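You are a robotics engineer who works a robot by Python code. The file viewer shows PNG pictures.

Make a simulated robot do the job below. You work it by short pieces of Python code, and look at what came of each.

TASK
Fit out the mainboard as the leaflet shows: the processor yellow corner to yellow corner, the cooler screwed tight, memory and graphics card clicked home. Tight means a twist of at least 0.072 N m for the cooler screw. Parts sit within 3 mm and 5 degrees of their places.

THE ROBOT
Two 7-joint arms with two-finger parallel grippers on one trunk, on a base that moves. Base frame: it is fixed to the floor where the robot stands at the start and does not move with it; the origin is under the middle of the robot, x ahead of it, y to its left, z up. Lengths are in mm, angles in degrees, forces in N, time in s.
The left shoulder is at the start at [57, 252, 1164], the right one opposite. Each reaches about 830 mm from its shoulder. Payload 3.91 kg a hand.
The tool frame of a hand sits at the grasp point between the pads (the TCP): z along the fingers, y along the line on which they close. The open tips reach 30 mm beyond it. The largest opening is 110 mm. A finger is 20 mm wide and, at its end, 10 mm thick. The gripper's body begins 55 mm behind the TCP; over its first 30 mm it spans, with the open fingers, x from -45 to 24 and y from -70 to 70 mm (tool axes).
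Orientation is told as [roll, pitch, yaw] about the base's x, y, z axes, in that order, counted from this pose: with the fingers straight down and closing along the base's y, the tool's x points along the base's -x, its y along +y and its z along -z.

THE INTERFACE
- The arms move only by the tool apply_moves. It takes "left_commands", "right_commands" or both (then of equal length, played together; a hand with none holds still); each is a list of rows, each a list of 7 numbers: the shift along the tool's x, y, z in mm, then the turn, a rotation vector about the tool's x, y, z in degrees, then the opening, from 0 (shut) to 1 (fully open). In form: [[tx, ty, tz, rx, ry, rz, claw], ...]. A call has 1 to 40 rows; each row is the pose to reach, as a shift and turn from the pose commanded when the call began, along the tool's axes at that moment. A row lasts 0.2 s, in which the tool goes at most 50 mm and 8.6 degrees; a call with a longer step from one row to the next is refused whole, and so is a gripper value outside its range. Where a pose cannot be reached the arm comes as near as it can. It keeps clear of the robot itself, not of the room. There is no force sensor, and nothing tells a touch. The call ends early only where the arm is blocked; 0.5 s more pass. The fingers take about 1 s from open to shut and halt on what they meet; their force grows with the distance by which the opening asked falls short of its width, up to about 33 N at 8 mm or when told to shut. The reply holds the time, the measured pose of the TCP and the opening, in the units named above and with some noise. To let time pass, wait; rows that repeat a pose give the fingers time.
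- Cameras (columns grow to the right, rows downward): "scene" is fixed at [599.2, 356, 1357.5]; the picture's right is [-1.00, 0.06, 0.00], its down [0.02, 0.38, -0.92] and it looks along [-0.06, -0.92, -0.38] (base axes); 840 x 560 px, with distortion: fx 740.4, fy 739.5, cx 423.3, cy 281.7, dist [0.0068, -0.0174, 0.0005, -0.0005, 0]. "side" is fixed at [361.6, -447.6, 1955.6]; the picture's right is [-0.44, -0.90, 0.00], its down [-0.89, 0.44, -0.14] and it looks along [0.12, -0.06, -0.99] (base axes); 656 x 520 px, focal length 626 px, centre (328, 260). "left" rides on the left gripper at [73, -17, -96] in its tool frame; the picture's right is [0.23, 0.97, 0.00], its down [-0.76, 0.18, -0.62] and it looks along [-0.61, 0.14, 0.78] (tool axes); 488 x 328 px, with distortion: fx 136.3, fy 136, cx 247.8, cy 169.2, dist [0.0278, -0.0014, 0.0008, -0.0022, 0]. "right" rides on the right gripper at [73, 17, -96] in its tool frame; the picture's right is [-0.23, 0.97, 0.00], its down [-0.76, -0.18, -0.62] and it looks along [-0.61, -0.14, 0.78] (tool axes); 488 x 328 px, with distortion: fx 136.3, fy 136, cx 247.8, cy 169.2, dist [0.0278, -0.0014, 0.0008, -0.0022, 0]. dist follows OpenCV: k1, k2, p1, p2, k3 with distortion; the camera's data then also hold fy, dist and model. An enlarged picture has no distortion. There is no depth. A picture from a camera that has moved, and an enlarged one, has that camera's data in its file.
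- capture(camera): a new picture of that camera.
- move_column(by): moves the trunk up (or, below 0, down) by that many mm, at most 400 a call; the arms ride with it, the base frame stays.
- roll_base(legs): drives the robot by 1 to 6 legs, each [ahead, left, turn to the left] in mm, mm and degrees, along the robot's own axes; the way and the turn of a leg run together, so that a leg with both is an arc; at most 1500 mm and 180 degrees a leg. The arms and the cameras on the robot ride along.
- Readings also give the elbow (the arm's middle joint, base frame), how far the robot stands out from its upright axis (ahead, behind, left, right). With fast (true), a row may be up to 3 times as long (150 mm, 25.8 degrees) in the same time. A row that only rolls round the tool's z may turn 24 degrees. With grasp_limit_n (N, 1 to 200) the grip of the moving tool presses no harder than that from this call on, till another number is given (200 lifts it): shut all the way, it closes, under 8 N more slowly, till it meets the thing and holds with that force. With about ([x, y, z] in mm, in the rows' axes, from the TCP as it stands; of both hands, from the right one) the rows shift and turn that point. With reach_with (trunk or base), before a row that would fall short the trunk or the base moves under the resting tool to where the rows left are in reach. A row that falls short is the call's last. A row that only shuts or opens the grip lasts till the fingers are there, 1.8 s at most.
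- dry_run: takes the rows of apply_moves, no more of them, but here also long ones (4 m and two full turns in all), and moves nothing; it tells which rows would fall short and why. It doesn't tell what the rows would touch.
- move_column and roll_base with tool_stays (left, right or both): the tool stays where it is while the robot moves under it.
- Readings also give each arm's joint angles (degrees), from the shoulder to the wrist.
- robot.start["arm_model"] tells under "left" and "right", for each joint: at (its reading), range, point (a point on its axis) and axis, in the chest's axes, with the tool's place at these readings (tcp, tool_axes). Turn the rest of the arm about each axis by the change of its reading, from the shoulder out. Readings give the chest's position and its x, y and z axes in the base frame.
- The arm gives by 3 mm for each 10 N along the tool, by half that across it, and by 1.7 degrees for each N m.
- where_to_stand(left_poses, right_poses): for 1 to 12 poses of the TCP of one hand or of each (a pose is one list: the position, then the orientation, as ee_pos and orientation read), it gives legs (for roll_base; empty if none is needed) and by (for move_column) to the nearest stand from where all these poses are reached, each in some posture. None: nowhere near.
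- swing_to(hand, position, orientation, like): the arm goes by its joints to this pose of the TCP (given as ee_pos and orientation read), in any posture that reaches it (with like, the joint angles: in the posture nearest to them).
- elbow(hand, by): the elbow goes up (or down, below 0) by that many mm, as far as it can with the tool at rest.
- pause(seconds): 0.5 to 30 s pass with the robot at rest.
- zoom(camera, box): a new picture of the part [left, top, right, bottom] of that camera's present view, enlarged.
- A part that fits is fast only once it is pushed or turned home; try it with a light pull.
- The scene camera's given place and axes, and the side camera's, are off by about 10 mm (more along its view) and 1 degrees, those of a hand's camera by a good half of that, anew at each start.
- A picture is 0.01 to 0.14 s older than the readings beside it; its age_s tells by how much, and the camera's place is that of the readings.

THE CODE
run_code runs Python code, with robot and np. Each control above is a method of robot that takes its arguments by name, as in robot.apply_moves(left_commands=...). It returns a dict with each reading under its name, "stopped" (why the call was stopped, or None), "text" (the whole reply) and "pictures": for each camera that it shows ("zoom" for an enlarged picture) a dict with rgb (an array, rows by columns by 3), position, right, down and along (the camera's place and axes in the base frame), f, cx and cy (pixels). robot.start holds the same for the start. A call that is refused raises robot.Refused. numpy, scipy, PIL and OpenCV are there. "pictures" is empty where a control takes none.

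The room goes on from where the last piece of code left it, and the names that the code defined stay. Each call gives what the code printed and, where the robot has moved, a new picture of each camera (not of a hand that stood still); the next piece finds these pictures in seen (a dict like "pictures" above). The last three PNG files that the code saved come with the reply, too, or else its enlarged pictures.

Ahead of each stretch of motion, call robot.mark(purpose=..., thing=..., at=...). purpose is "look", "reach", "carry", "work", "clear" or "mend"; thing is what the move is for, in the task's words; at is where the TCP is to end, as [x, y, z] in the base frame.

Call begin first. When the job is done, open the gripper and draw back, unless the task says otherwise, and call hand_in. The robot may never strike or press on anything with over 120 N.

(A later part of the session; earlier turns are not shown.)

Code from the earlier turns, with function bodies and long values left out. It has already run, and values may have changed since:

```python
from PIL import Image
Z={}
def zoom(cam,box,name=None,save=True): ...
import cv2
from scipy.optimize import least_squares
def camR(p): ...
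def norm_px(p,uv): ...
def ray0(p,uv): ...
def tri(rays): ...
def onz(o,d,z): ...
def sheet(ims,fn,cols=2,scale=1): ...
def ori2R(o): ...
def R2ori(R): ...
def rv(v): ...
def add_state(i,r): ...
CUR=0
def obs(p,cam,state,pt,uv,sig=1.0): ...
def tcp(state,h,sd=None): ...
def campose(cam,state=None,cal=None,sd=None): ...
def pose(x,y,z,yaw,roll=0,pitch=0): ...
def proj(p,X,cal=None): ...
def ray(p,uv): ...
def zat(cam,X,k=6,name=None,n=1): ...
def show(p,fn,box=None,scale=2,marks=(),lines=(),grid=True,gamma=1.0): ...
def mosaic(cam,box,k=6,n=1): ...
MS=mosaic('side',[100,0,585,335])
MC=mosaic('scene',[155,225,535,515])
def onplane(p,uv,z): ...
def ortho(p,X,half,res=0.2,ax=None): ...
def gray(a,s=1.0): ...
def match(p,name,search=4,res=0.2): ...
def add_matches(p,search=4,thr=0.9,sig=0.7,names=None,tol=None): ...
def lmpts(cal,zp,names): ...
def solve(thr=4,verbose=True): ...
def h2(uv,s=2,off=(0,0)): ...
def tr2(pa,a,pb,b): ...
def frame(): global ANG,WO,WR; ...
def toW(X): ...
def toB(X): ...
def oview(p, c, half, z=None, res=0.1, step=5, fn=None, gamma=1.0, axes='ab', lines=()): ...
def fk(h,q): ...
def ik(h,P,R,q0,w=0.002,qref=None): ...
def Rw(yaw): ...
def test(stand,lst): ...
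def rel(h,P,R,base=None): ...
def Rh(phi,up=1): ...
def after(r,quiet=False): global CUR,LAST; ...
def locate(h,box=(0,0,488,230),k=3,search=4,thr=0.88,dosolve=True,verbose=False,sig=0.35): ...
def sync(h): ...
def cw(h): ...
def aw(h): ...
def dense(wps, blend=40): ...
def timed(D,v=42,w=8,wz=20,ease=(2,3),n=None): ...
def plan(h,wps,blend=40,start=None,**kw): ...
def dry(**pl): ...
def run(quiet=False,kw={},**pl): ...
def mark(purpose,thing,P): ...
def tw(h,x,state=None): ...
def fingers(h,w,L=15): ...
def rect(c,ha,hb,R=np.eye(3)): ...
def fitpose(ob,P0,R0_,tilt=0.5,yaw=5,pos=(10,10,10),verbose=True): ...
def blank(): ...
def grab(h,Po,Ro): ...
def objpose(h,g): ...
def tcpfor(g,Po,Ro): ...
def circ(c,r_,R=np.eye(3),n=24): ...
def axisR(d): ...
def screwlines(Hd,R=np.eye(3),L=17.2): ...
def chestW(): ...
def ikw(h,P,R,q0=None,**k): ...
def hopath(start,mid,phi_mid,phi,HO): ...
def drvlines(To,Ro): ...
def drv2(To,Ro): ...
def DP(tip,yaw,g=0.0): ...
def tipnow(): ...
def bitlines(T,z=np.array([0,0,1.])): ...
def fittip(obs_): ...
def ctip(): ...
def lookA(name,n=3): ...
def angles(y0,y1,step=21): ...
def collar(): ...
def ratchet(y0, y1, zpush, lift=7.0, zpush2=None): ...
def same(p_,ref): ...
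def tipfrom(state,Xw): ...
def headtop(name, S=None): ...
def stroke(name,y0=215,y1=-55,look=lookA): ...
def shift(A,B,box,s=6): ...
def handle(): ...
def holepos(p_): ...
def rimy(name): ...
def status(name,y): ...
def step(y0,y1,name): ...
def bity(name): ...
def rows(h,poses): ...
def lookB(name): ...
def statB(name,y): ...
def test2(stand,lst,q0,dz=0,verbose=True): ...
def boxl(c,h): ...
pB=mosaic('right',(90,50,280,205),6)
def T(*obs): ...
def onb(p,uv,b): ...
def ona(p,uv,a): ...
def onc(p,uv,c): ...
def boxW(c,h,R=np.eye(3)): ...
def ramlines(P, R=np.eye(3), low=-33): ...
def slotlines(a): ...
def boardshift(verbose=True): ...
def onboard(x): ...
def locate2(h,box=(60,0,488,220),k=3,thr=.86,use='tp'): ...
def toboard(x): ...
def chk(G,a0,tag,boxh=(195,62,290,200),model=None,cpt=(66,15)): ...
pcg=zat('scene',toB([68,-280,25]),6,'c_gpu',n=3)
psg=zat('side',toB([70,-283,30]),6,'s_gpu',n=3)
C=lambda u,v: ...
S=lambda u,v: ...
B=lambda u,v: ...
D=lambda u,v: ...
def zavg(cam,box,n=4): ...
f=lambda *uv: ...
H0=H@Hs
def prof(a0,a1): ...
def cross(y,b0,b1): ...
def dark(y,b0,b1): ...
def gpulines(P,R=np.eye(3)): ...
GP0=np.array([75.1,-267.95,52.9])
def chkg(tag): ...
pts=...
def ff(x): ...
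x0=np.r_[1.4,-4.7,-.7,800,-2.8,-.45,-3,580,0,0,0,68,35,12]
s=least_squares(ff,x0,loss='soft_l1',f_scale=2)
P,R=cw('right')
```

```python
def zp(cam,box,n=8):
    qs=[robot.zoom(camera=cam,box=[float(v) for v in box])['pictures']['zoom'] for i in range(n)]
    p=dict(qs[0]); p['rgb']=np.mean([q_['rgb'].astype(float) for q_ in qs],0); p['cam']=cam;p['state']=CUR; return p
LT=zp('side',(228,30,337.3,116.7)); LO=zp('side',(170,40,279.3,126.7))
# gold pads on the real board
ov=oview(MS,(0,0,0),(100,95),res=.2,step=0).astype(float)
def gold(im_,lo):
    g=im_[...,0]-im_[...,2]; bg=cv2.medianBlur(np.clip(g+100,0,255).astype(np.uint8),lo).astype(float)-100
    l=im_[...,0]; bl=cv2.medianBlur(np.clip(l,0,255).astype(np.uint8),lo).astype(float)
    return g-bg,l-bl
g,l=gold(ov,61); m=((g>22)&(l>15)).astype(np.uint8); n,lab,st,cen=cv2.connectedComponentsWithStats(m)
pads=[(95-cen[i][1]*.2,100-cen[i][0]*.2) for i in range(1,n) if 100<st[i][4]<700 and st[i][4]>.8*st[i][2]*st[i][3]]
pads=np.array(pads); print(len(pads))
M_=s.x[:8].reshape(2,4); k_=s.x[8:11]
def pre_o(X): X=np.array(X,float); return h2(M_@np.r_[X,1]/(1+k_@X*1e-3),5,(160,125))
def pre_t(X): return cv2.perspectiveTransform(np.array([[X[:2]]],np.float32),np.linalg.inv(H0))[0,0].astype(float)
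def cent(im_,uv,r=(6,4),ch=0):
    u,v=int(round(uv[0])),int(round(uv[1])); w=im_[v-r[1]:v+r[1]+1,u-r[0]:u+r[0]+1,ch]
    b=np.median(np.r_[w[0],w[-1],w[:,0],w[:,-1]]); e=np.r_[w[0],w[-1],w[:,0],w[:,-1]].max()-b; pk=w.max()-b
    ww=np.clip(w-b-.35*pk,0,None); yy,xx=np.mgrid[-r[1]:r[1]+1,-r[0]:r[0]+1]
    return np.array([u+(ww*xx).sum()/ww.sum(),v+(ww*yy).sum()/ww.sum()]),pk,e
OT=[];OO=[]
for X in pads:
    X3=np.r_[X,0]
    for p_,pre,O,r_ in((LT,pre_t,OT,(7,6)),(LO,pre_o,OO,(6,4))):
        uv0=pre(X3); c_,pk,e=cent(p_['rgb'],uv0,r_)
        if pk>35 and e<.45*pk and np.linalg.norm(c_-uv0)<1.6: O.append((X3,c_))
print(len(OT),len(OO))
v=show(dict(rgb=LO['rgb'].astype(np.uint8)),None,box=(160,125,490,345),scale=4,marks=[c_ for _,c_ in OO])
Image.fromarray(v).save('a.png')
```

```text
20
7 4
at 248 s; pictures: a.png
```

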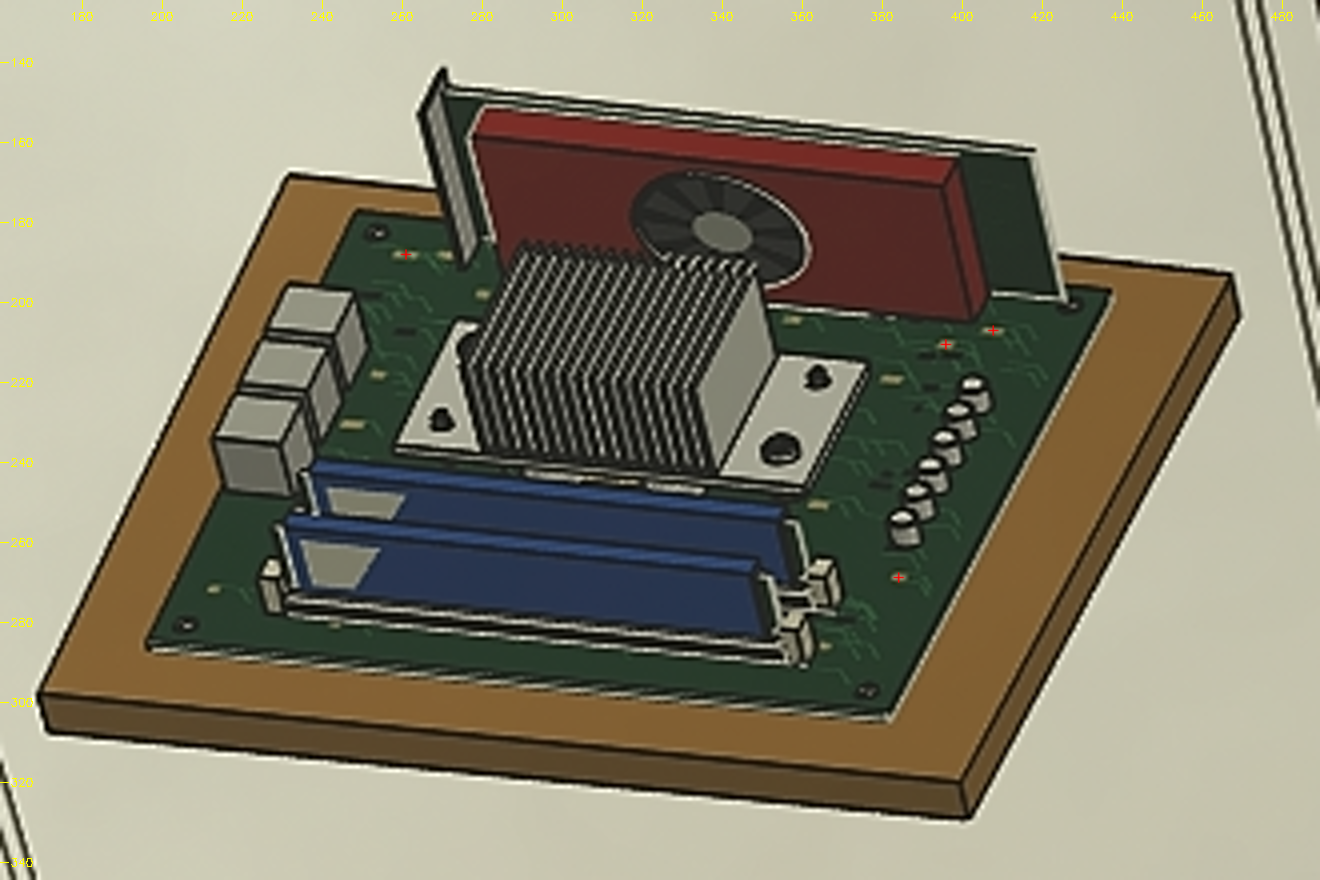

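```python
ovc=oview(MC,(0,0,0),(100,95),res=.2,step=0).astype(float)
def realpad(X):
    out=[]
    for o in(ov,ovc):
        gch=(o[...,0]-o[...,2])[...,None]
        c_,pk,e=cent(gch,((100-X[1])/.2,(95-X[0])/.2),(22,17))
        out.append((np.array([95-c_[1]*.2,100-c_[0]*.2]),pk,e))
    return out
def inv(pre,uv): return least_squares(lambda x:pre(np.r_[x,0])-uv,np.zeros(2),diff_step=None,x_scale=10).x
OO=[];OT=[]
for uv in [(378,374),(352,424),(213,589),(892,379),(818,504),(792,319),(406,255),(993,330),(946,345),(899,577)]:
    c_,pk,e=cent(LO['rgb'],h2(uv,4,(160,125)),(5,3)); X=inv(pre_o,c_); o=realpad(X)
    print('O',X.round(1),[(a.round(1).tolist(),round(b),round(c)) for a,b,c in o])
    g_=[a for a,b,c in o if b>15 and c<.5*b]
    if g_: OO.append((np.r_[g_[0],0],c_))
for uv in [(294,330),(341,297),(546,265),(371,378),(322,539),(337,624),(486,744),(466,768),(615,751),(326,918),(520,855),(682,822),(829,794),(1071,672),(883,646),(898,368),(1044,801)]:
    c_,pk,e=cent(LT['rgb'],h2(uv,3.6,(130,100)),(5,3)); X=cv2.perspectiveTransform(np.array([[c_]],np.float32),H0)[0,0]; o=realpad(X)
    print('T',X.round(1),[(a.round(1).tolist(),round(b),round(c)) for a,b,c in o])
    g_=[a for a,b,c in o if b>15 and c<.5*b]
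    if g_: OT.append((np.r_[g_[0],0],c_))
# fan hub on the real card, in the card's frame
def hub(p,uv0,r):
    im_=p['rgb'].astype(float); c_,pk,e=cent(np.minimum(im_[...,1:2],np.percentile(im_[int(uv0[1])-2:int(uv0[1])+3,int(uv0[0])-2:int(uv0[0])+3,1],20)),uv0,r); return c_
c1=hub(pB,(461,571),(30,36)); X1=ona(pB,c1,61.0)-GP0
c2=hub(Z['gpu_r2'],h2((129,705),1.2),(20,42)); X2=ona(Z['gpu_r2'],c2,61.0)-GP0
c3=hub(psg,h2((760,410),2.4,(0,130)),(34,12)); c4=hub(pcg,h2((394,566),2.4,(280,60)),(9,32))
print(X1,X2); XH=T((pB,c1),(Z['gpu_r2'],c2),(psg,c3),(pcg,c4)); print(XH, XH[0]-GP0)
ch=hub(LO,h2((722,231),4,(160,125)),(11,8)); print(ch, h2((722,231),4,(160,125))); blank()
```

```text
O [29.2 75.5] [([28.7, 74.9], 37, 4), ([29.5, 76.1], 2, 1)]
O [ 6.4 75.1] [([6.6, 75.1], 32, 3), ([7.2, 74.5], 2, 2)]
O [-70.2  89.8] [([-69.4, 90.0], 8, 3), ([-69.7, 90.0], 76, 5)]
O [ 48.6 -56.1] [([48.9, -55.4], 65, 2), ([49.0, -55.4], 76, 8)]
O [ -7.9 -53.8] [([-7.6, -53.6], 55, 55), ([-7.1, -53.4], 67, 39)]
O [ 73.7 -22. ] [([70.6, -23.0], 47, 47), ([70.6, -23.1], 52, 51)]
O [79.9 82.3] [([79.8, 83.3], 70, 2), ([79.8, 83.2], 80, 4)]
O [ 73.4 -75.3] [([73.7, -74.8], 68, 1), ([73.8, -74.8], 76, 5)]
O [ 65.5 -65.1] [([65.8, -64.8], 67, 12), ([65.8, -64.8], 75, 17)]
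O [-35.7 -84.2] [([-35.4, -83.9], 51, 2), ([-35.4, -83.9], 70, 3)]
T [81.2 72.3] [([81.6, 72.5], 71, 3), ([81.6, 72.4], 82, 2)]
T [87.4 61.4] [([87.9, 61.7], 71, 1), ([88.0, 61.7], 79, 2)]
T [87.3 16.3] [([87.8, 16.8], 53, 10), ([87.9, 16.7], 61, 15)]
T [66.2 58.2] [([66.8, 58.7], 66, 2), ([66.8, 58.6], 79, 9)]
T [28.3 74.8] [([28.7, 74.9], 37, 4), ([29.3, 75.7], 3, 3)]
T [ 6.1 75.1] [([6.6, 75.1], 32, 2), ([7.1, 74.5], 2, 2)]
T [-30.6  47. ] [([-30.0, 47.6], 41, 21), ([-30.1, 47.6], 76, 48)]
T [-35.9  52.6] [([-35.4, 53.0], 34, 1), ([-35.5, 53.0], 70, 3)]
T [-37.8  19.1] [([-37.4, 19.7], 34, 2), ([-37.5, 19.7], 69, 3)]
T [-70.1  89.7] [([-69.4, 90.0], 8, 3), ([-69.7, 90.0], 76, 5)]
T [-61.1  44.2] [([-60.7, 44.7], 19, 1), ([-60.7, 44.6], 62, 5)]
T [-59.1   7.1] [([-58.7, 7.5], 23, 1), ([-58.7, 7.5], 60, 5)]
T [-55.4 -25.2] [([-57.3, -26.2], 22, 10), ([-57.3, -26.3], 51, 29)]
T [-35.7 -84.3] [([-35.4, -83.9], 51, 2), ([-35.4, -83.9], 70, 3)]
T [-21.4 -43.6] [([-20.9, -43.2], 49, 2), ([-20.9, -43.1], 74, 2)]
T [ 48.4 -55.8] [([48.9, -55.4], 65, 2), ([49.0, -55.4], 75, 3)]
T [-69.5 -72.7] [([-69.8, -72.0], 32, 21), ([-67.2, -74.0], 46, 7)]
[-14.1  -11.93 -31.14] [-14.1  -12.65 -31.32]
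(array([  60.88, -280.  ,   21.78]), [[0.1, -0.4], [-0.0, -1.6], [0.3, -0.2], [0.2, -0.9]]) [-14.22 -12.05 -31.12]
[339.88 183.37] [340.12 182.38]
at 248 s; pictures: z.png
```

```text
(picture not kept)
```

```python
OO2=[o for o in OO]; OT2=[o for o in OT if not(abs(o[0][0]+57.3)<1 and abs(o[0][1]+26.2)<1) and o[0][1]>-70 or o[0][1]<-80]
up=cv2.resize(LO['rgb'][165:200,320:360,1].astype(np.float32),None,fx=8,fy=8,interpolation=cv2.INTER_CUBIC)
print(up[139,160],up[139,90]); th=(up[139,160]+up[139,90])/2
n,lab,st,cen=cv2.connectedComponentsWithStats((up>th).astype(np.uint8)); i=lab[139,160]; ch=h2(cen[i],8,(320,165)); print('hub',ch,st[i])
nz=lambda p,uv:(np.array(uv)-[p['cx'],p['cy']])/p['f']
def model(x):
    Rl=rv(x[:3]); O=np.r_[nz(LT,(320,260)),1.]*1000   # leaflet plane in camera axes
    def pj(xy): v=O+Rl@np.r_[xy,0]; return v[:2]/v[2]
    top=lambda X:pj(x[3]*np.array([-X[1],-X[0]])+x[4:6])
    az,el=np.radians(x[6:8])
    def obl(X):
        r_=-X[1]*np.cos(az)+X[0]*np.sin(az); f_=X[0]*np.cos(az)+X[1]*np.sin(az)
        return pj(x[8]*np.array([r_,-(f_*np.sin(el)+X[2]*np.cos(el))])+x[9:11])
    return top,obl
def ff2(x):
    top,obl=model(x); o=[(top(X)-nz(LT,uv))*LT['f'] for X,uv in OT2]+[(obl(X)-nz(LO,uv))*LO['f'] for X,uv in OO2]
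    o.append((obl([78-14.2,-12.2,x[11]-31.1])-nz(LO,ch))*LO['f'])
    return np.concatenate(o)
best=None
for tilt in(-35,35):
    s2=least_squares(ff2,[tilt,0,-10,.33,0,0,25,45,.27,-90,0,70],loss='soft_l1',f_scale=.3)
    print(tilt,s2.cost,s2.x.round(3))
    if best is None or s2.cost<best.cost: best=s2
print(best.fun.round(2)); print('sd',(np.sqrt(np.diag(np.linalg.inv(best.jac.T@best.jac)))*np.std(best.fun)).round(3))
top,obl=model(best.x)
def drawL(L3,col,v):
    for E in L3:
        uv=[(obl(toW(X))*LO['f']+[LO['cx'],LO['cy']]-[160,125]+.5)*5-.5 for X in E]
        for a,b in zip(uv[:-1],uv[1:]): cv2.line(v,tuple((a*16).astype(int).tolist()),tuple((b*16).astype(int).tolist()),col,1,cv2.LINE_AA,4)
v=show(dict(rgb=(255*(LO['rgb']/255)**.7).astype(np.uint8)),None,box=(160,125,490,345),scale=5)
drawL(gpulines([78,0,70.2])[:48],(255,0,255),v); drawL(ramlines([-74,0,35.2])[:12]+ramlines([-50,0,35.2])[:12],(255,255,0),v)
Image.fromarray(v).save('a.png')
```

```text
96.392784 51.225483
hub [340.21 182.61] [ 106  105  119   79 6912]
-35 7.910786257031191 [-17.39  -3.42 -10.22   0.33  -0.89   1.21  22.91  41.85   0.26 -93.74  -2.64  68.89]
35 0.5264814132189769 [ 51.82  -5.69  -7.97   0.34  -0.7    1.51  25.03  42.06   0.26 -93.61  -4.07  69.9 ]
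[ 0.12  0.11 -0.09 -0.09 -0.15  0.07 -0.24 -0.12  0.17  0.08  0.32 -0.06 -0.04 -0.06 -0.18  0.03  0.04  0.06 -0.09  0.05 -0.01 -0.07  0.05  0.02  0.   -0.05
  0.15  0.04  0.58  0.37  0.18 -0.05 -0.19 -0.08 -0.24 -0.05 -0.6  -0.07 -0.06 -0.    0.11  0.    0.01  0.05  0.17 -0.04]
sd [0.09 0.09 0.03 0.   0.01 0.02 0.08 0.15 0.   0.02 0.07 0.32]
at 248 s; pictures: a.png
```

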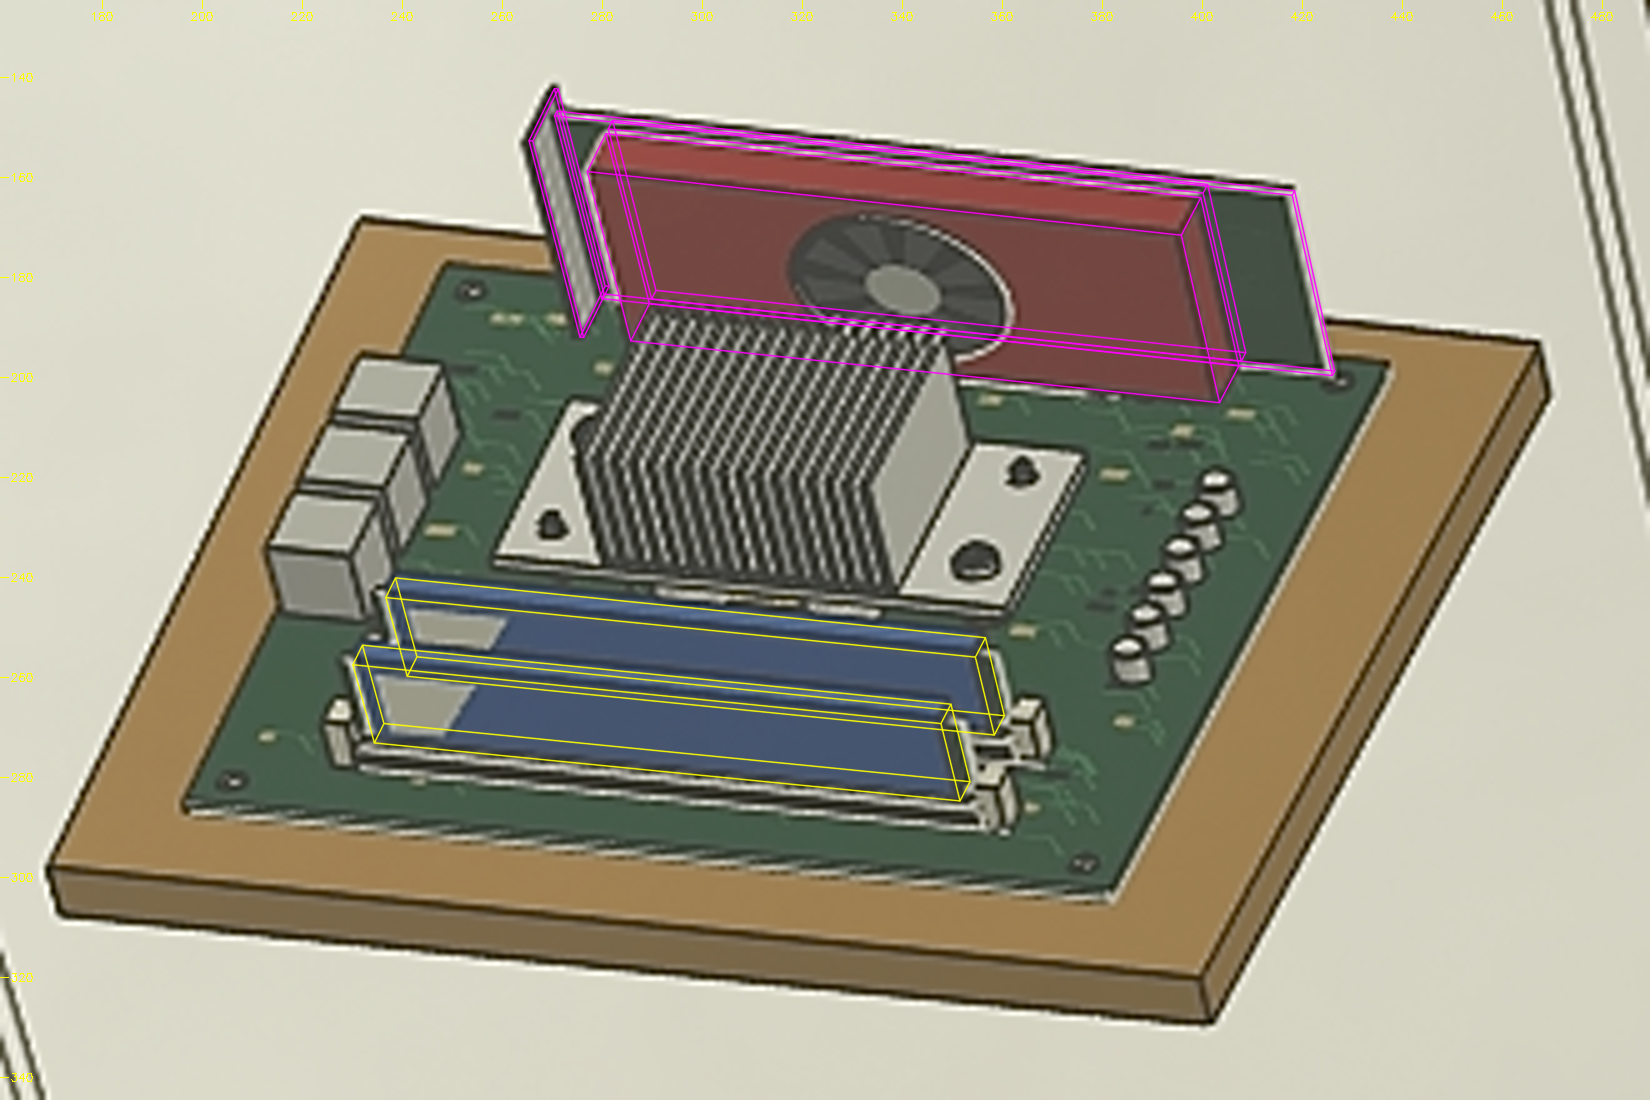

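```python
P,R=cw('right')
g27=27/110
P1=np.array([P[0]-0.2,P[1]-0.2,67.2]); Pe=np.array([-20,-240,210.])
mark('clear','graphics card',Pe)
pr=[(P1,R,0),(P1,R,g27)]+plan('right',[(P1+[0,0,80],R,g27),(Pe,Rw(80),0.8)],blend=30,start=(P1,R,g27),v=38,ease=(3,3))
for x in pr: print(np.round(x[0],1),round(x[2]*110))
d=dry(right=pr)
if 'every row' in d['text']: r=run(right=pr)
```

```text
[73.3 -1.6 67.2] 0
[73.3 -1.6 67.2] 27
[73.3 -1.6 76.5] 27
[73.3 -1.6 95.1] 27
[ 73.1  -1.9 123.1] 27
[ 65.6 -21.2 151.7] 32
[ 52.5 -54.7 161.2] 41
[ 39.3 -88.4 170.1] 49
[  26.1 -122.1  178.9] 58
[  13.  -155.8  187.8] 66
[  -0.2 -189.5  196.7] 75
[ -10.1 -214.7  203.3] 82
[ -16.7 -231.6  207.8] 86
[ -20. -240.  210.] 88
dry: every row is in reach
right 14 rows; W [ -21.16 -240.09  209.79] ori [-0.2  -0.1  80.11] minus cmd [-1.16 -0.09 -0.21] [ 0.06 -0.21  0.11] w 87.8 q [124.0, 52.0, -79.0, 111.0, 102.0, -105.0, -18.0] t 251.6
at 252 s; pictures: scene, right, side
```

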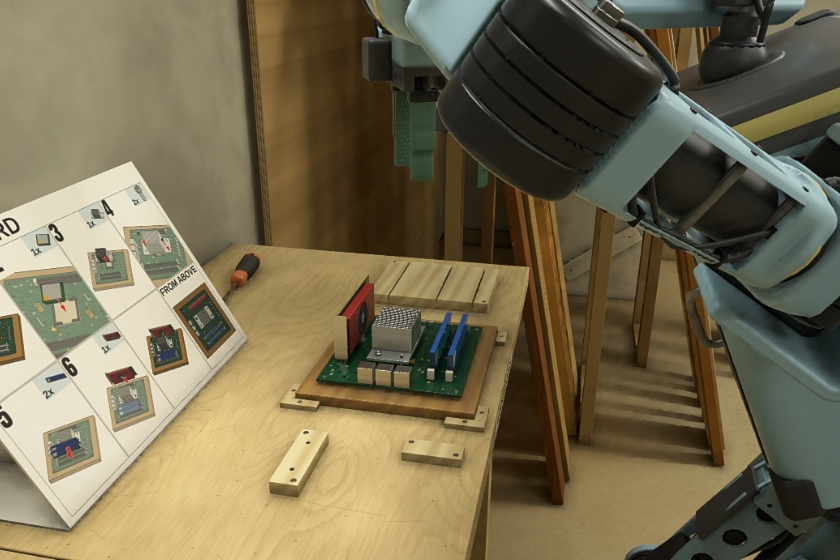

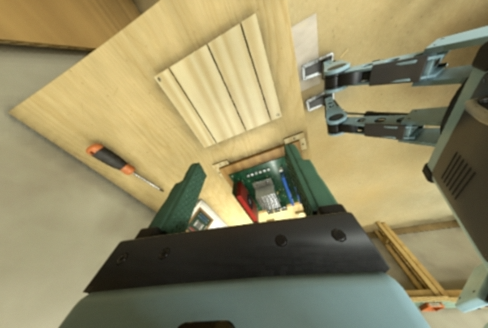

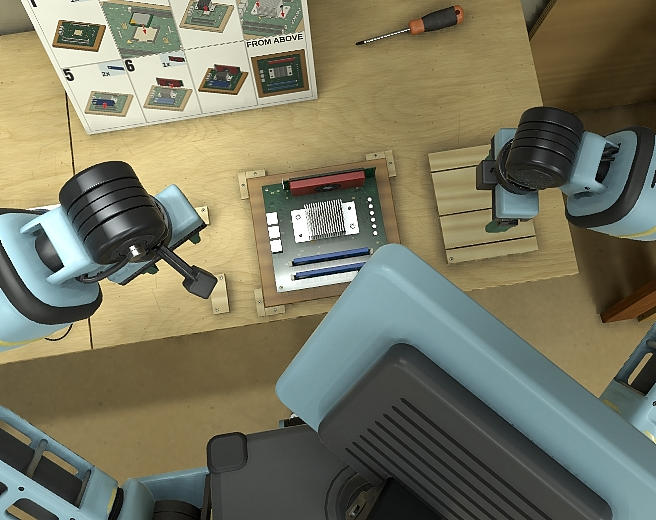

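```python
BS=boardshift(); Rb=rv([0,0,np.degrees(BS[2])])
L=gpulines(onboard([78,0,70]),Rb)[:48]+ramlines(onboard([-74,0,35]),Rb)[:12]+ramlines(onboard([-50,0,35]),Rb)[:12]
pf=zat('scene',toB([5,0,28]),4.4,n=3); sf=zat('side',toB([0,0,20]),4,n=3)
show(pf,'a.png',scale=1.8,gamma=.75,lines=L)
show(pf,'b.png',scale=1.8,gamma=.75)
show(sf,'c.png',scale=2,gamma=.8,lines=L)
```

```text
25 marks; shift [-0.11 -0.55] turn 0.09289469274102582 rms 0.06062852135272871
at 252 s; pictures: a.png, b.png, c.png
```

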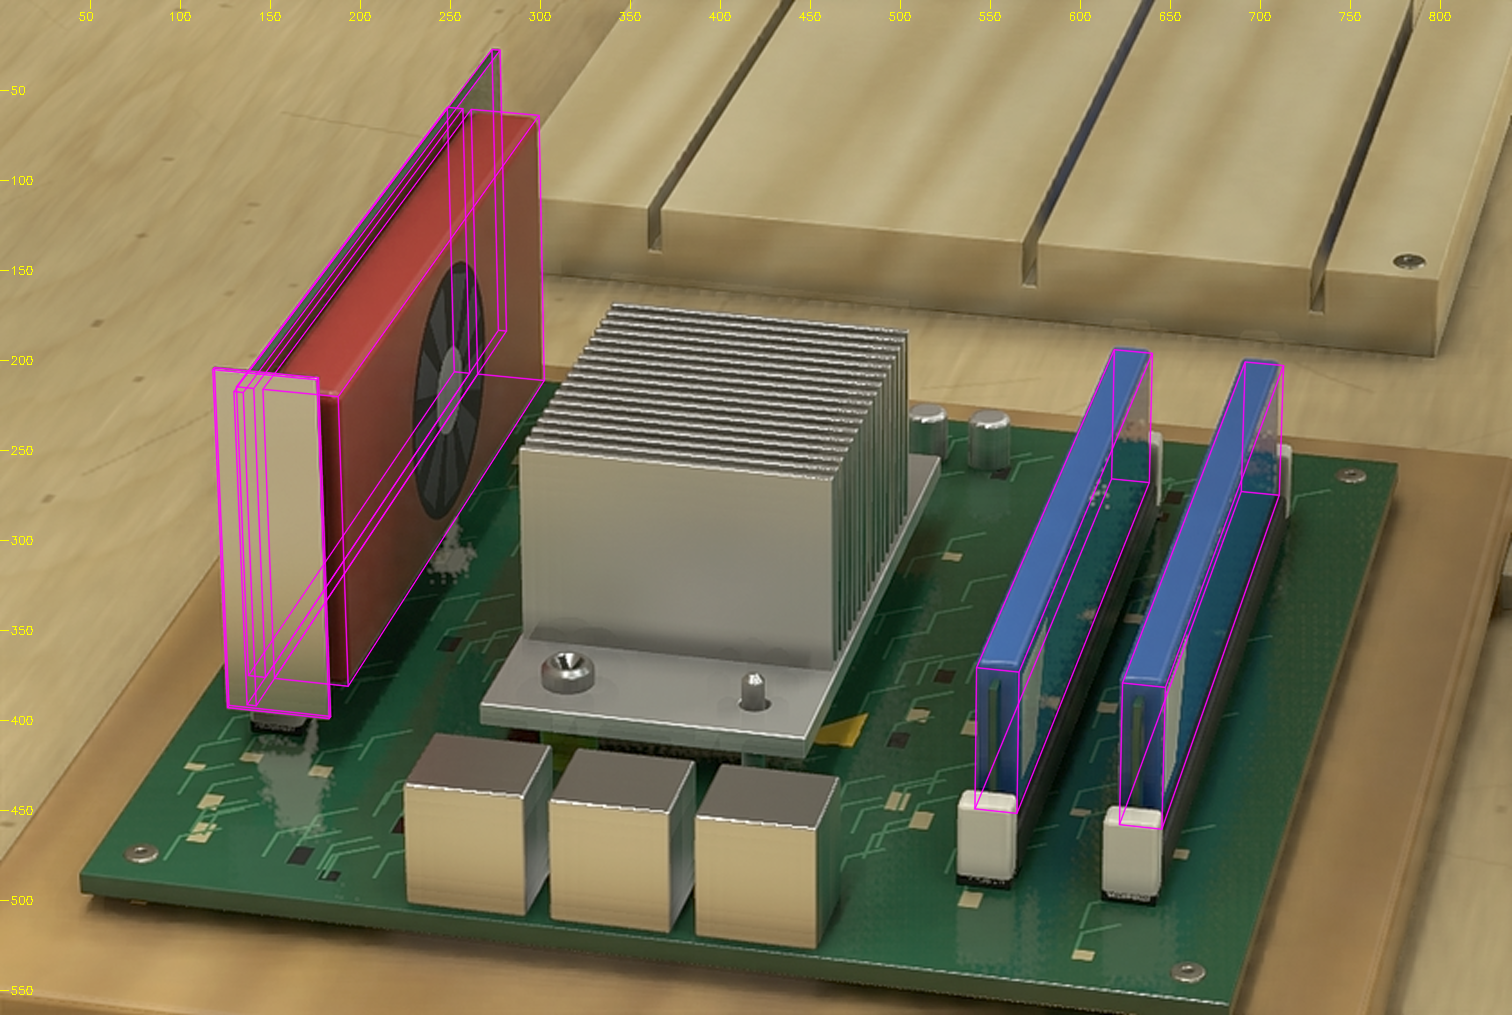

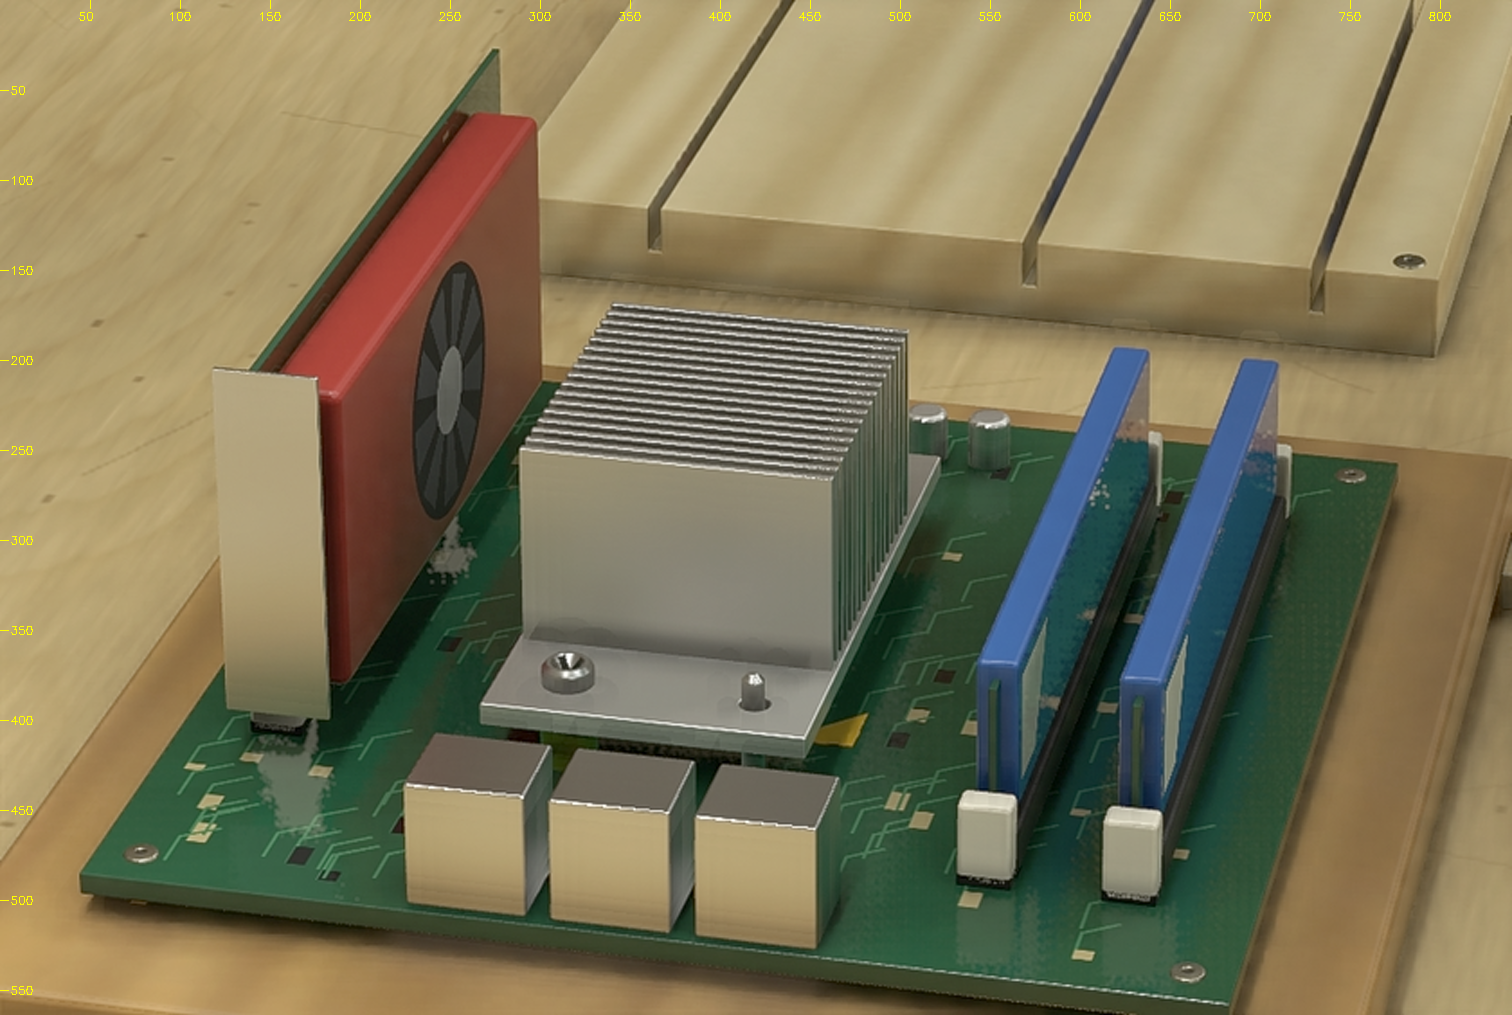

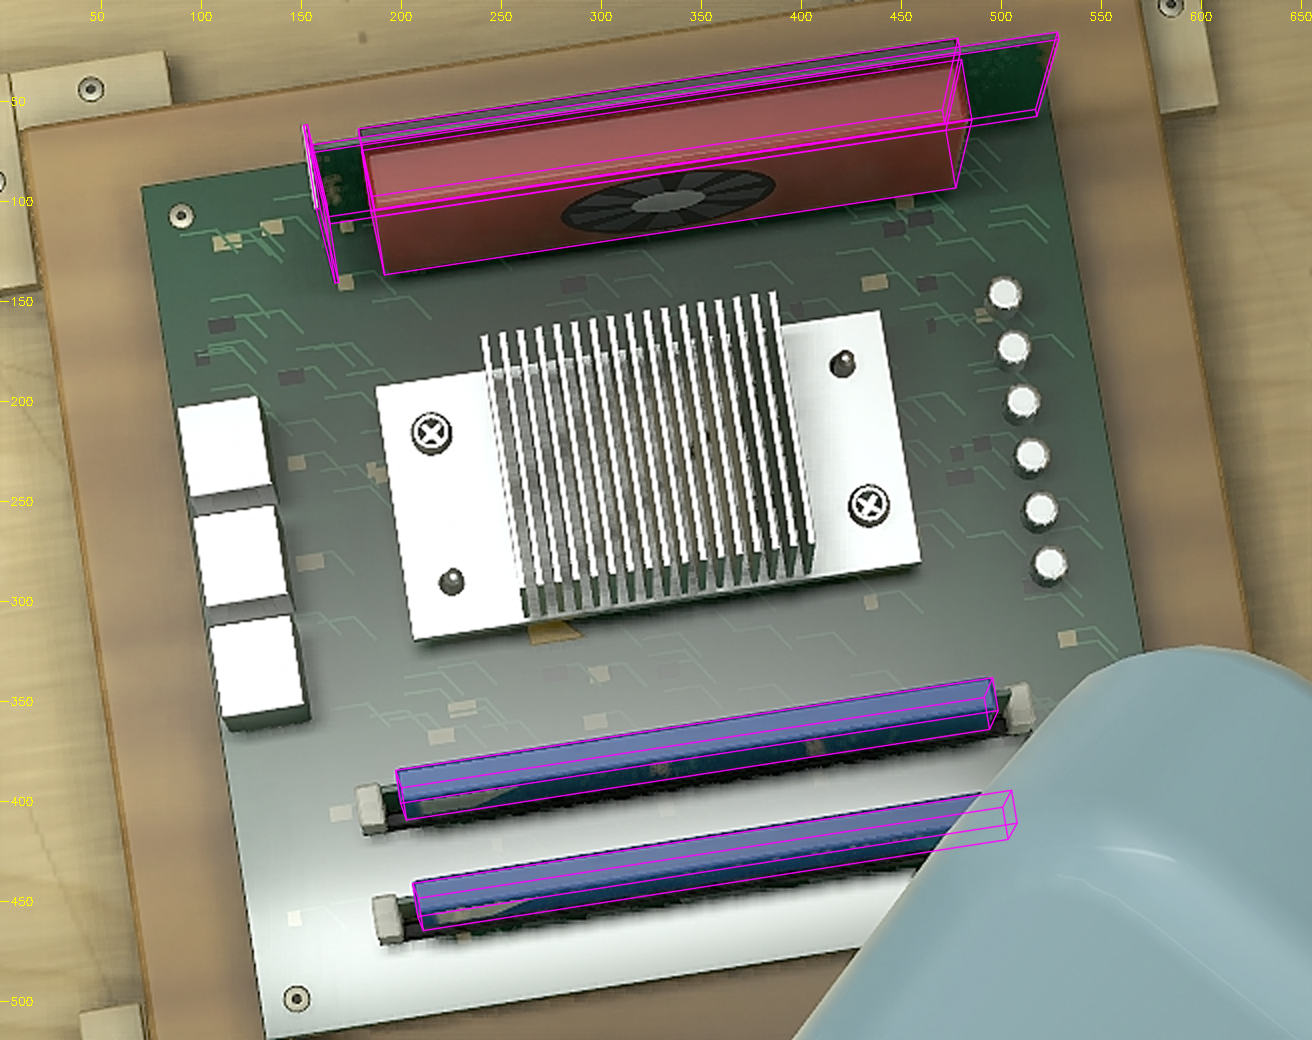

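```python
ims=[]
for a0,tag in((-50,'r1gc'),(-74,'r2dc')):
    pn=zat('scene',toB([a0-5,0,25]),6,n=4); po=Z[tag]
    u,v=proj(po,toB([a0,66,15])); bx=(u-35,v-115,u+35,v+25)
    ims+=[show(po,None,box=bx,scale=5.5,gamma=.6),show(pn,None,box=bx,scale=5.5,gamma=.6)]
sheet(ims,'a.png',cols=4)
```

```text
at 252 s; pictures: a.png
```

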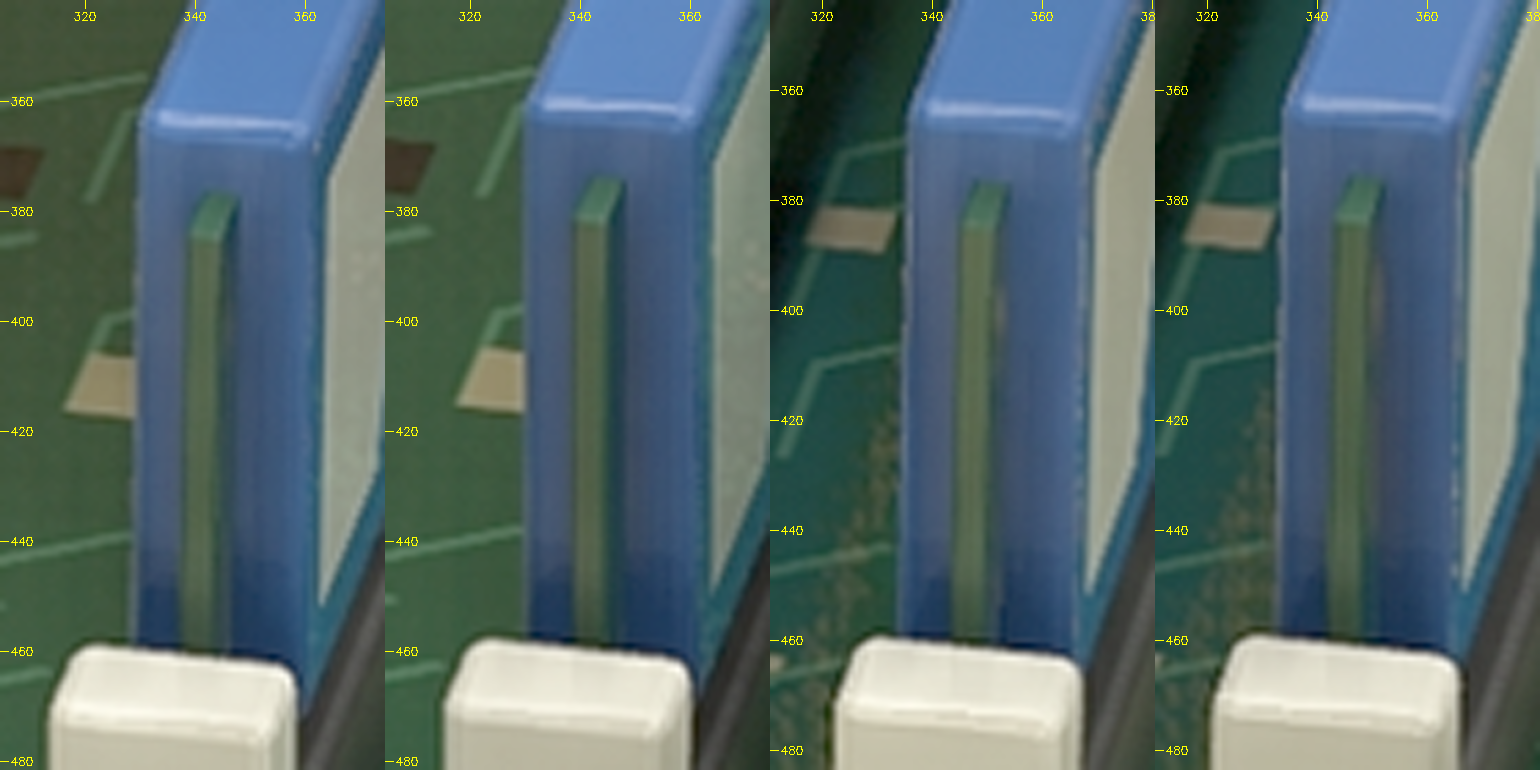

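```python
def shift(pa,pb,X,half=(9,7),srch=8):
    ua=proj(pa,toB(X)); ub=proj(pb,toB(X)); k=6
    def cut(p,u,hx,hy):
        g=np.stack(np.meshgrid(u[0]+np.arange(-hx*k,hx*k+1)/k,u[1]+np.arange(-hy*k,hy*k+1)/k),-1).astype(np.float32)
        return cv2.remap(p['rgb'].astype(np.float32),g[...,0],g[...,1],cv2.INTER_CUBIC)
    m=cv2.matchTemplate(cut(pb,ub,half[0]+srch,half[1]+srch),cut(pa,ua,*half),cv2.TM_CCOEFF_NORMED)
    j,i=np.unravel_index(m.argmax(),m.shape); return np.array([i,j])/k-srch,m.max()
pn=zat('scene',toB([-55,0,25]),6,n=4)
ref=Z['r1gc']
for tag,p_ in [(t,Z[t]) for t in('r1fc','r1hc','r2ac','r2dc','r2ec')]+[('now',pn)]:
    a,sa=shift(ref,p_,[-50.2,66.3,33],(9,8)); b,sb=shift(ref,p_,[-50,69.7,14.5],(24,9))
    print(tag,'stick',a,round(sa,2),'latch',b,round(sb,2),'rel: da %.2f dc %.2f'%(-(a-b)[0]/4.65,-(a-b)[1]/4.2))
ref=Z['r2dc']
for tag,p_ in [(t,Z[t]) for t in('r2ec',)]+[('now',pn)]:
    a,sa=shift(ref,p_,[-74.2,65.8,33],(9,8)); b,sb=shift(ref,p_,[-74.4,69.2,14.5],(24,9))
    print('RAM2',tag,'rel: da %.2f dc %.2f'%(-(a-b)[0]/4.65,-(a-b)[1]/4.2),round(sa,2),round(sb,2))
L=ramlines(onboard([-74,0,35]),Rb)[:12]+ramlines(onboard([-50,0,35]),Rb)[:12]
u,v=proj(pn,toB([-62,-63,30]))
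a=show(pn,None,box=(u-85,v-35,u+90,v+85),scale=7,gamma=.6,lines=L); b=show(pn,None,box=(u-85,v-35,u+90,v+85),scale=7,gamma=.6)
sheet([a,b],'a.png',cols=1)
```

```text
r1fc stick [-0.17 -0.33] 0.99 latch [0. 0.] 1.0 rel: da 0.04 dc 0.08
r1hc stick [ 2.83 -2.67] 0.95 latch [ 3.33 -1.17] 1.0 rel: da 0.11 dc 0.36
r2ac stick [ 2.67 -3.  ] 0.98 latch [ 3.  -1.5] 0.99 rel: da 0.07 dc 0.36
r2dc stick [ 2.5  -2.67] 0.99 latch [ 2.67 -1.17] 0.99 rel: da 0.04 dc 0.36
r2ec stick [ 2.33 -2.83] 0.97 latch [ 2.67 -1.17] 1.0 rel: da 0.07 dc 0.40
now stick [ 0.17 -3.  ] 0.97 latch [ 1.83 -1.17] 1.0 rel: da 0.36 dc 0.44
RAM2 r2ec rel: da 0.14 dc -0.00 0.98 1.0
RAM2 now rel: da 0.11 dc 0.20 0.96 0.99
at 252 s; pictures: a.png
```

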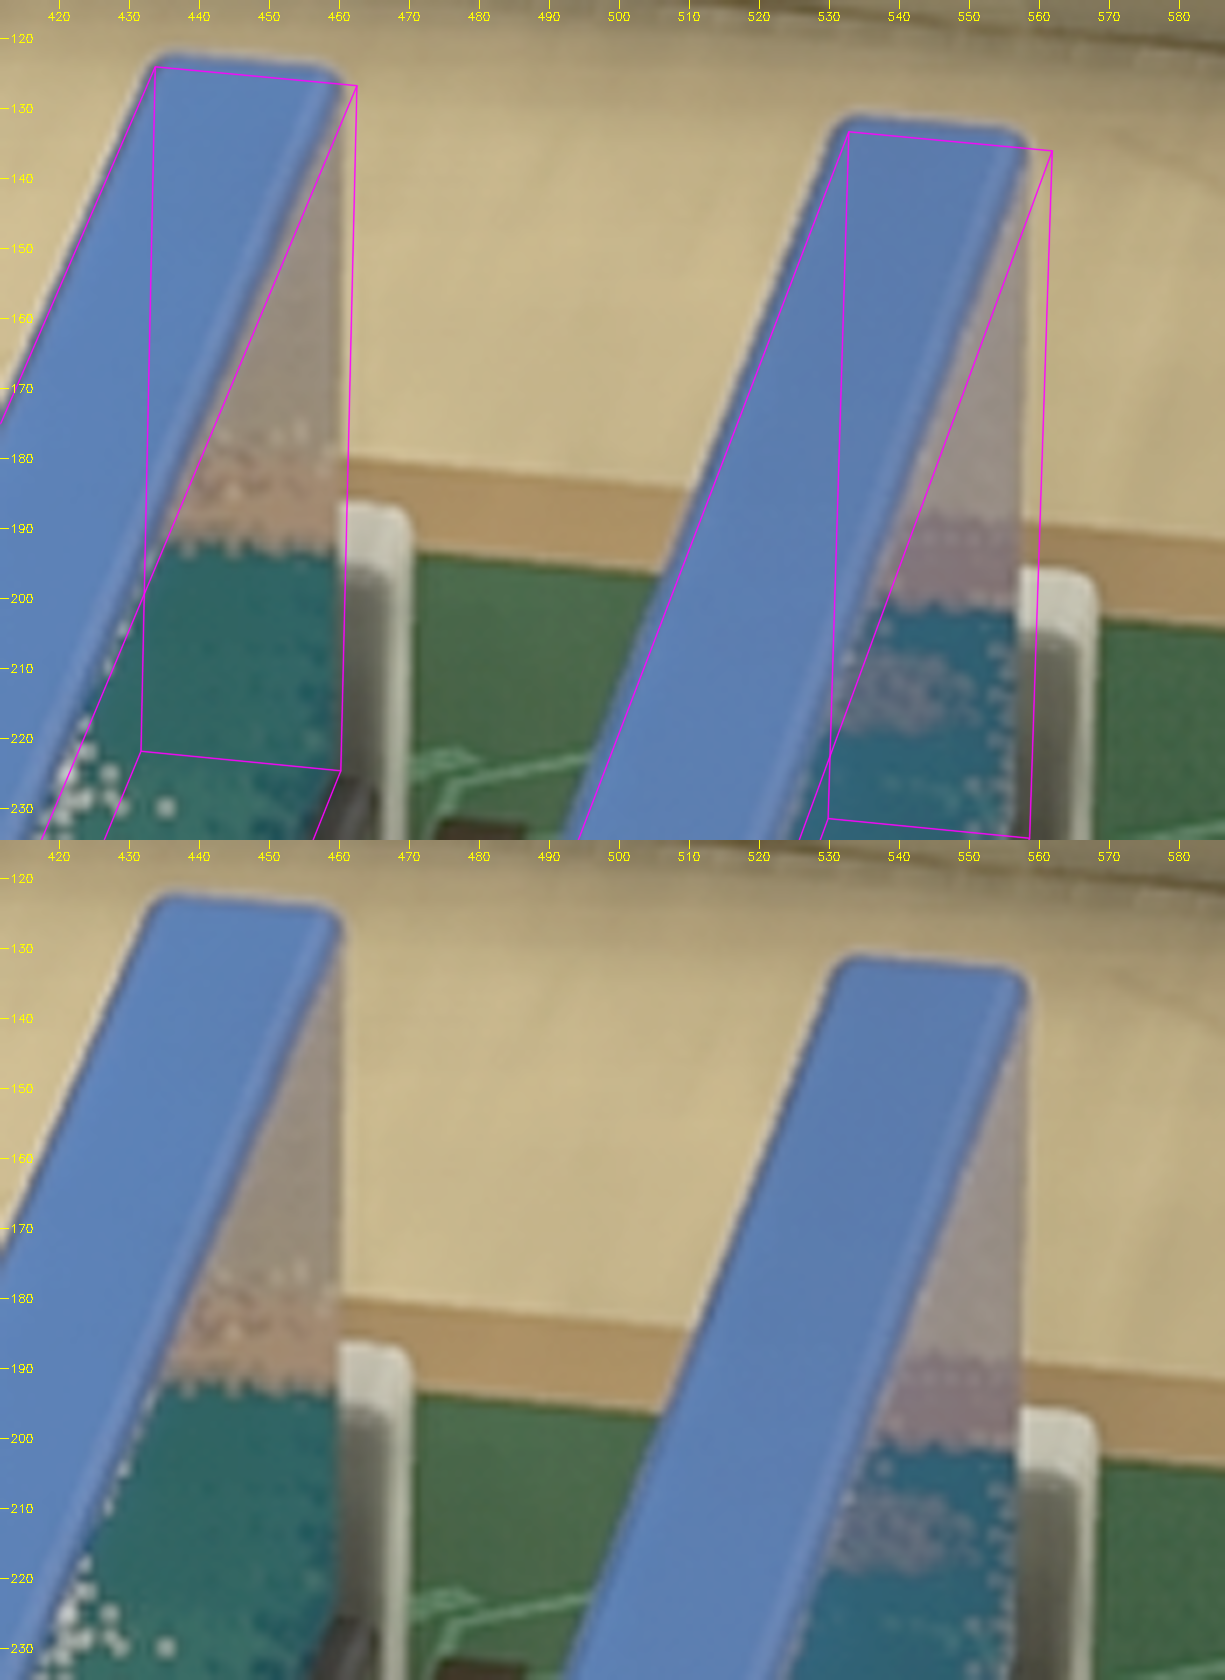

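```python
pg=zat('scene',toB([72,0,35]),6,n=4)
ref=Z['g_ec']
for tag,p_ in [(t,Z[t]) for t in('g_dc','g_fc')]+[('now',pg)]:
    a,sa=shift(ref,p_,[64.2,60.3,73.5],(12,12)); a2,sa2=shift(ref,p_,[82,60.3,12],(10,8)); b,sb=shift(ref,p_,[66.8,58.2,0],(14,7)); c,sc=shift(ref,p_,[39.3,54.5,12],(14,12))
    print(tag,'top',a.round(2),round(sa,2),'bottom',a2.round(2),round(sa2,2),'pad',b.round(2),round(sb,2),'cooler',c.round(2),round(sc,2))
# label in the leaflet, on the plane of the near stick's face
res=.1; bb=np.arange(68,25,-res); cc=np.arange(42,2,-res)
uv=np.array([[obl([-77.5,b_,c_])*LO['f']+[LO['cx'],LO['cy']] for b_ in bb[::10]] for c_ in cc[::10]],np.float32)
from scipy.ndimage import map_coordinates
gi,gj=np.meshgrid(np.arange(0,len(cc)-9)/10,np.arange(0,len(bb)-9)/10,indexing='ij')
U=np.stack([map_coordinates(uv[...,k],[gi,gj],order=1,mode='nearest') for k in(0,1)],-1).astype(np.float32)
lab=cv2.remap(LO['rgb'].astype(np.float32),U[...,0],U[...,1],cv2.INTER_CUBIC)
y=lab[:,int((68-56)/res):int((68-48)/res),0].mean(1)
for c_,v_ in list(zip(cc,y))[::8]: print('%.1f:%d'%(c_,v_),end=' ')
x=lab[int((42-26)/res):int((42-18)/res),:,0].mean(0); print()
for c_,v_ in list(zip(bb,x))[:140:6]: print('%.1f:%d'%(c_,v_),end=' ')
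real=oview(pn,(onboard([-74,0,0])[0]-3.5+.3,46.5,22),(21.5,20),res=.1,step=5,axes='bc',gamma=.7)
sheet([(255*(lab.clip(0,255)/255)**.7).astype(np.uint8),real],'a.png',scale=1.8)
```

```text
g_dc top [0. 0.] 1.0 bottom [0. 0.] 1.0 pad [0. 0.] 1.0 cooler [0. 0.] 1.0
g_fc top [1.5 0. ] 1.0 bottom [1.33 0.17] 1.0 pad [1.17 0.  ] 0.99 cooler [1.33 0.  ] 0.99
now top [ 0.33 -0.33] 0.97 bottom [ 0.5  -0.17] 1.0 pad [ 0.5  -0.17] 0.99 cooler [ 0.67 -0.17] 0.99
42.0:41 41.2:52 40.4:57 39.6:57 38.8:48 38.0:31 37.2:22 36.4:28 35.6:37 34.8:39 34.0:37 33.2:44 32.4:77 31.6:117 30.8:137 30.0:132 29.2:124 28.4:123 27.6:124 26.8:124 26.0:124 25.2:124 24.4:124 23.6:124 22.8:124 22.0:124 21.2:124 20.4:124 19.6:124 18.8:124 18.0:124 17.2:123 16.4:125 15.6:132 14.8:137 14.0:112 13.2:68 12.4:34 11.6:26 10.8:29 10.0:34 9.2:43 8.4:67 7.6:116 6.8:158 6.0:142 5.2:74 4.4:22 3.6:15 
68.0:127 67.4:124 66.8:107 66.2:62 65.6:21 65.0:11 64.4:41 63.8:114 63.2:167 62.6:131 62.0:53 61.4:23 60.8:31 60.2:31 59.6:35 59.0:75 58.4:124 57.8:136 57.2:127 56.6:123 56.0:123 55.4:124 54.8:124 54.2:124
at 252 s; pictures: a.png
```

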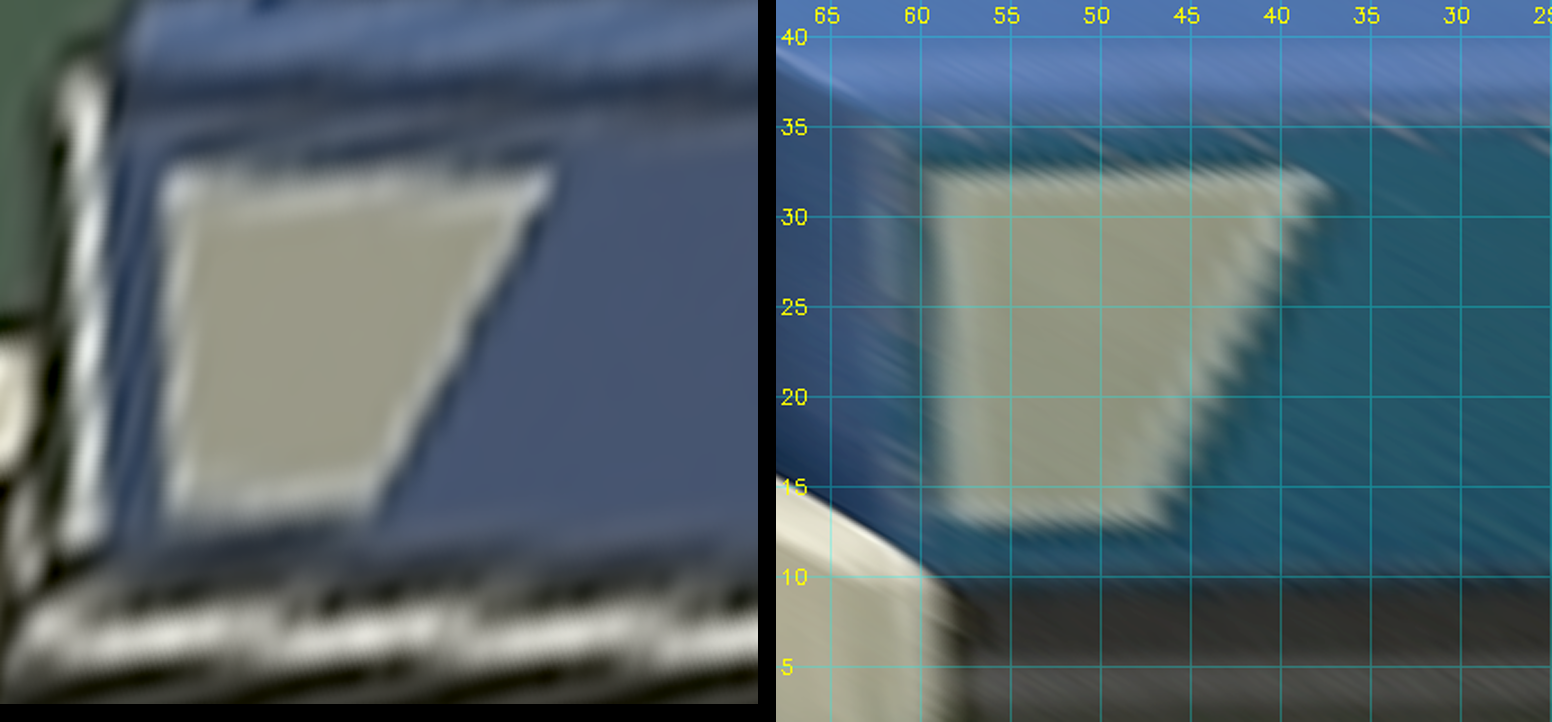

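```python
import glob,os
fs=sorted(glob.glob('*_zoom.png'),key=lambda f:int(f.split('_')[0])); print(len(fs),fs[-3:])
out=[]
for f in fs[-700:]:
    I=Image.open(f)
    if I.size==(840,560): out.append((f,{k:str(v)[:200] for k,v in I.info.items()}))
print(len(out)); print(out[-1])
```

```text
0 []
0
Traceback (most recent call last):
  File "code165", line 8, in <module>
    print(len(out)); print(out[-1])
                           ~~~^^^^
IndexError: list index out of range
at 252 s; pictures: none, as the robot has not moved
```

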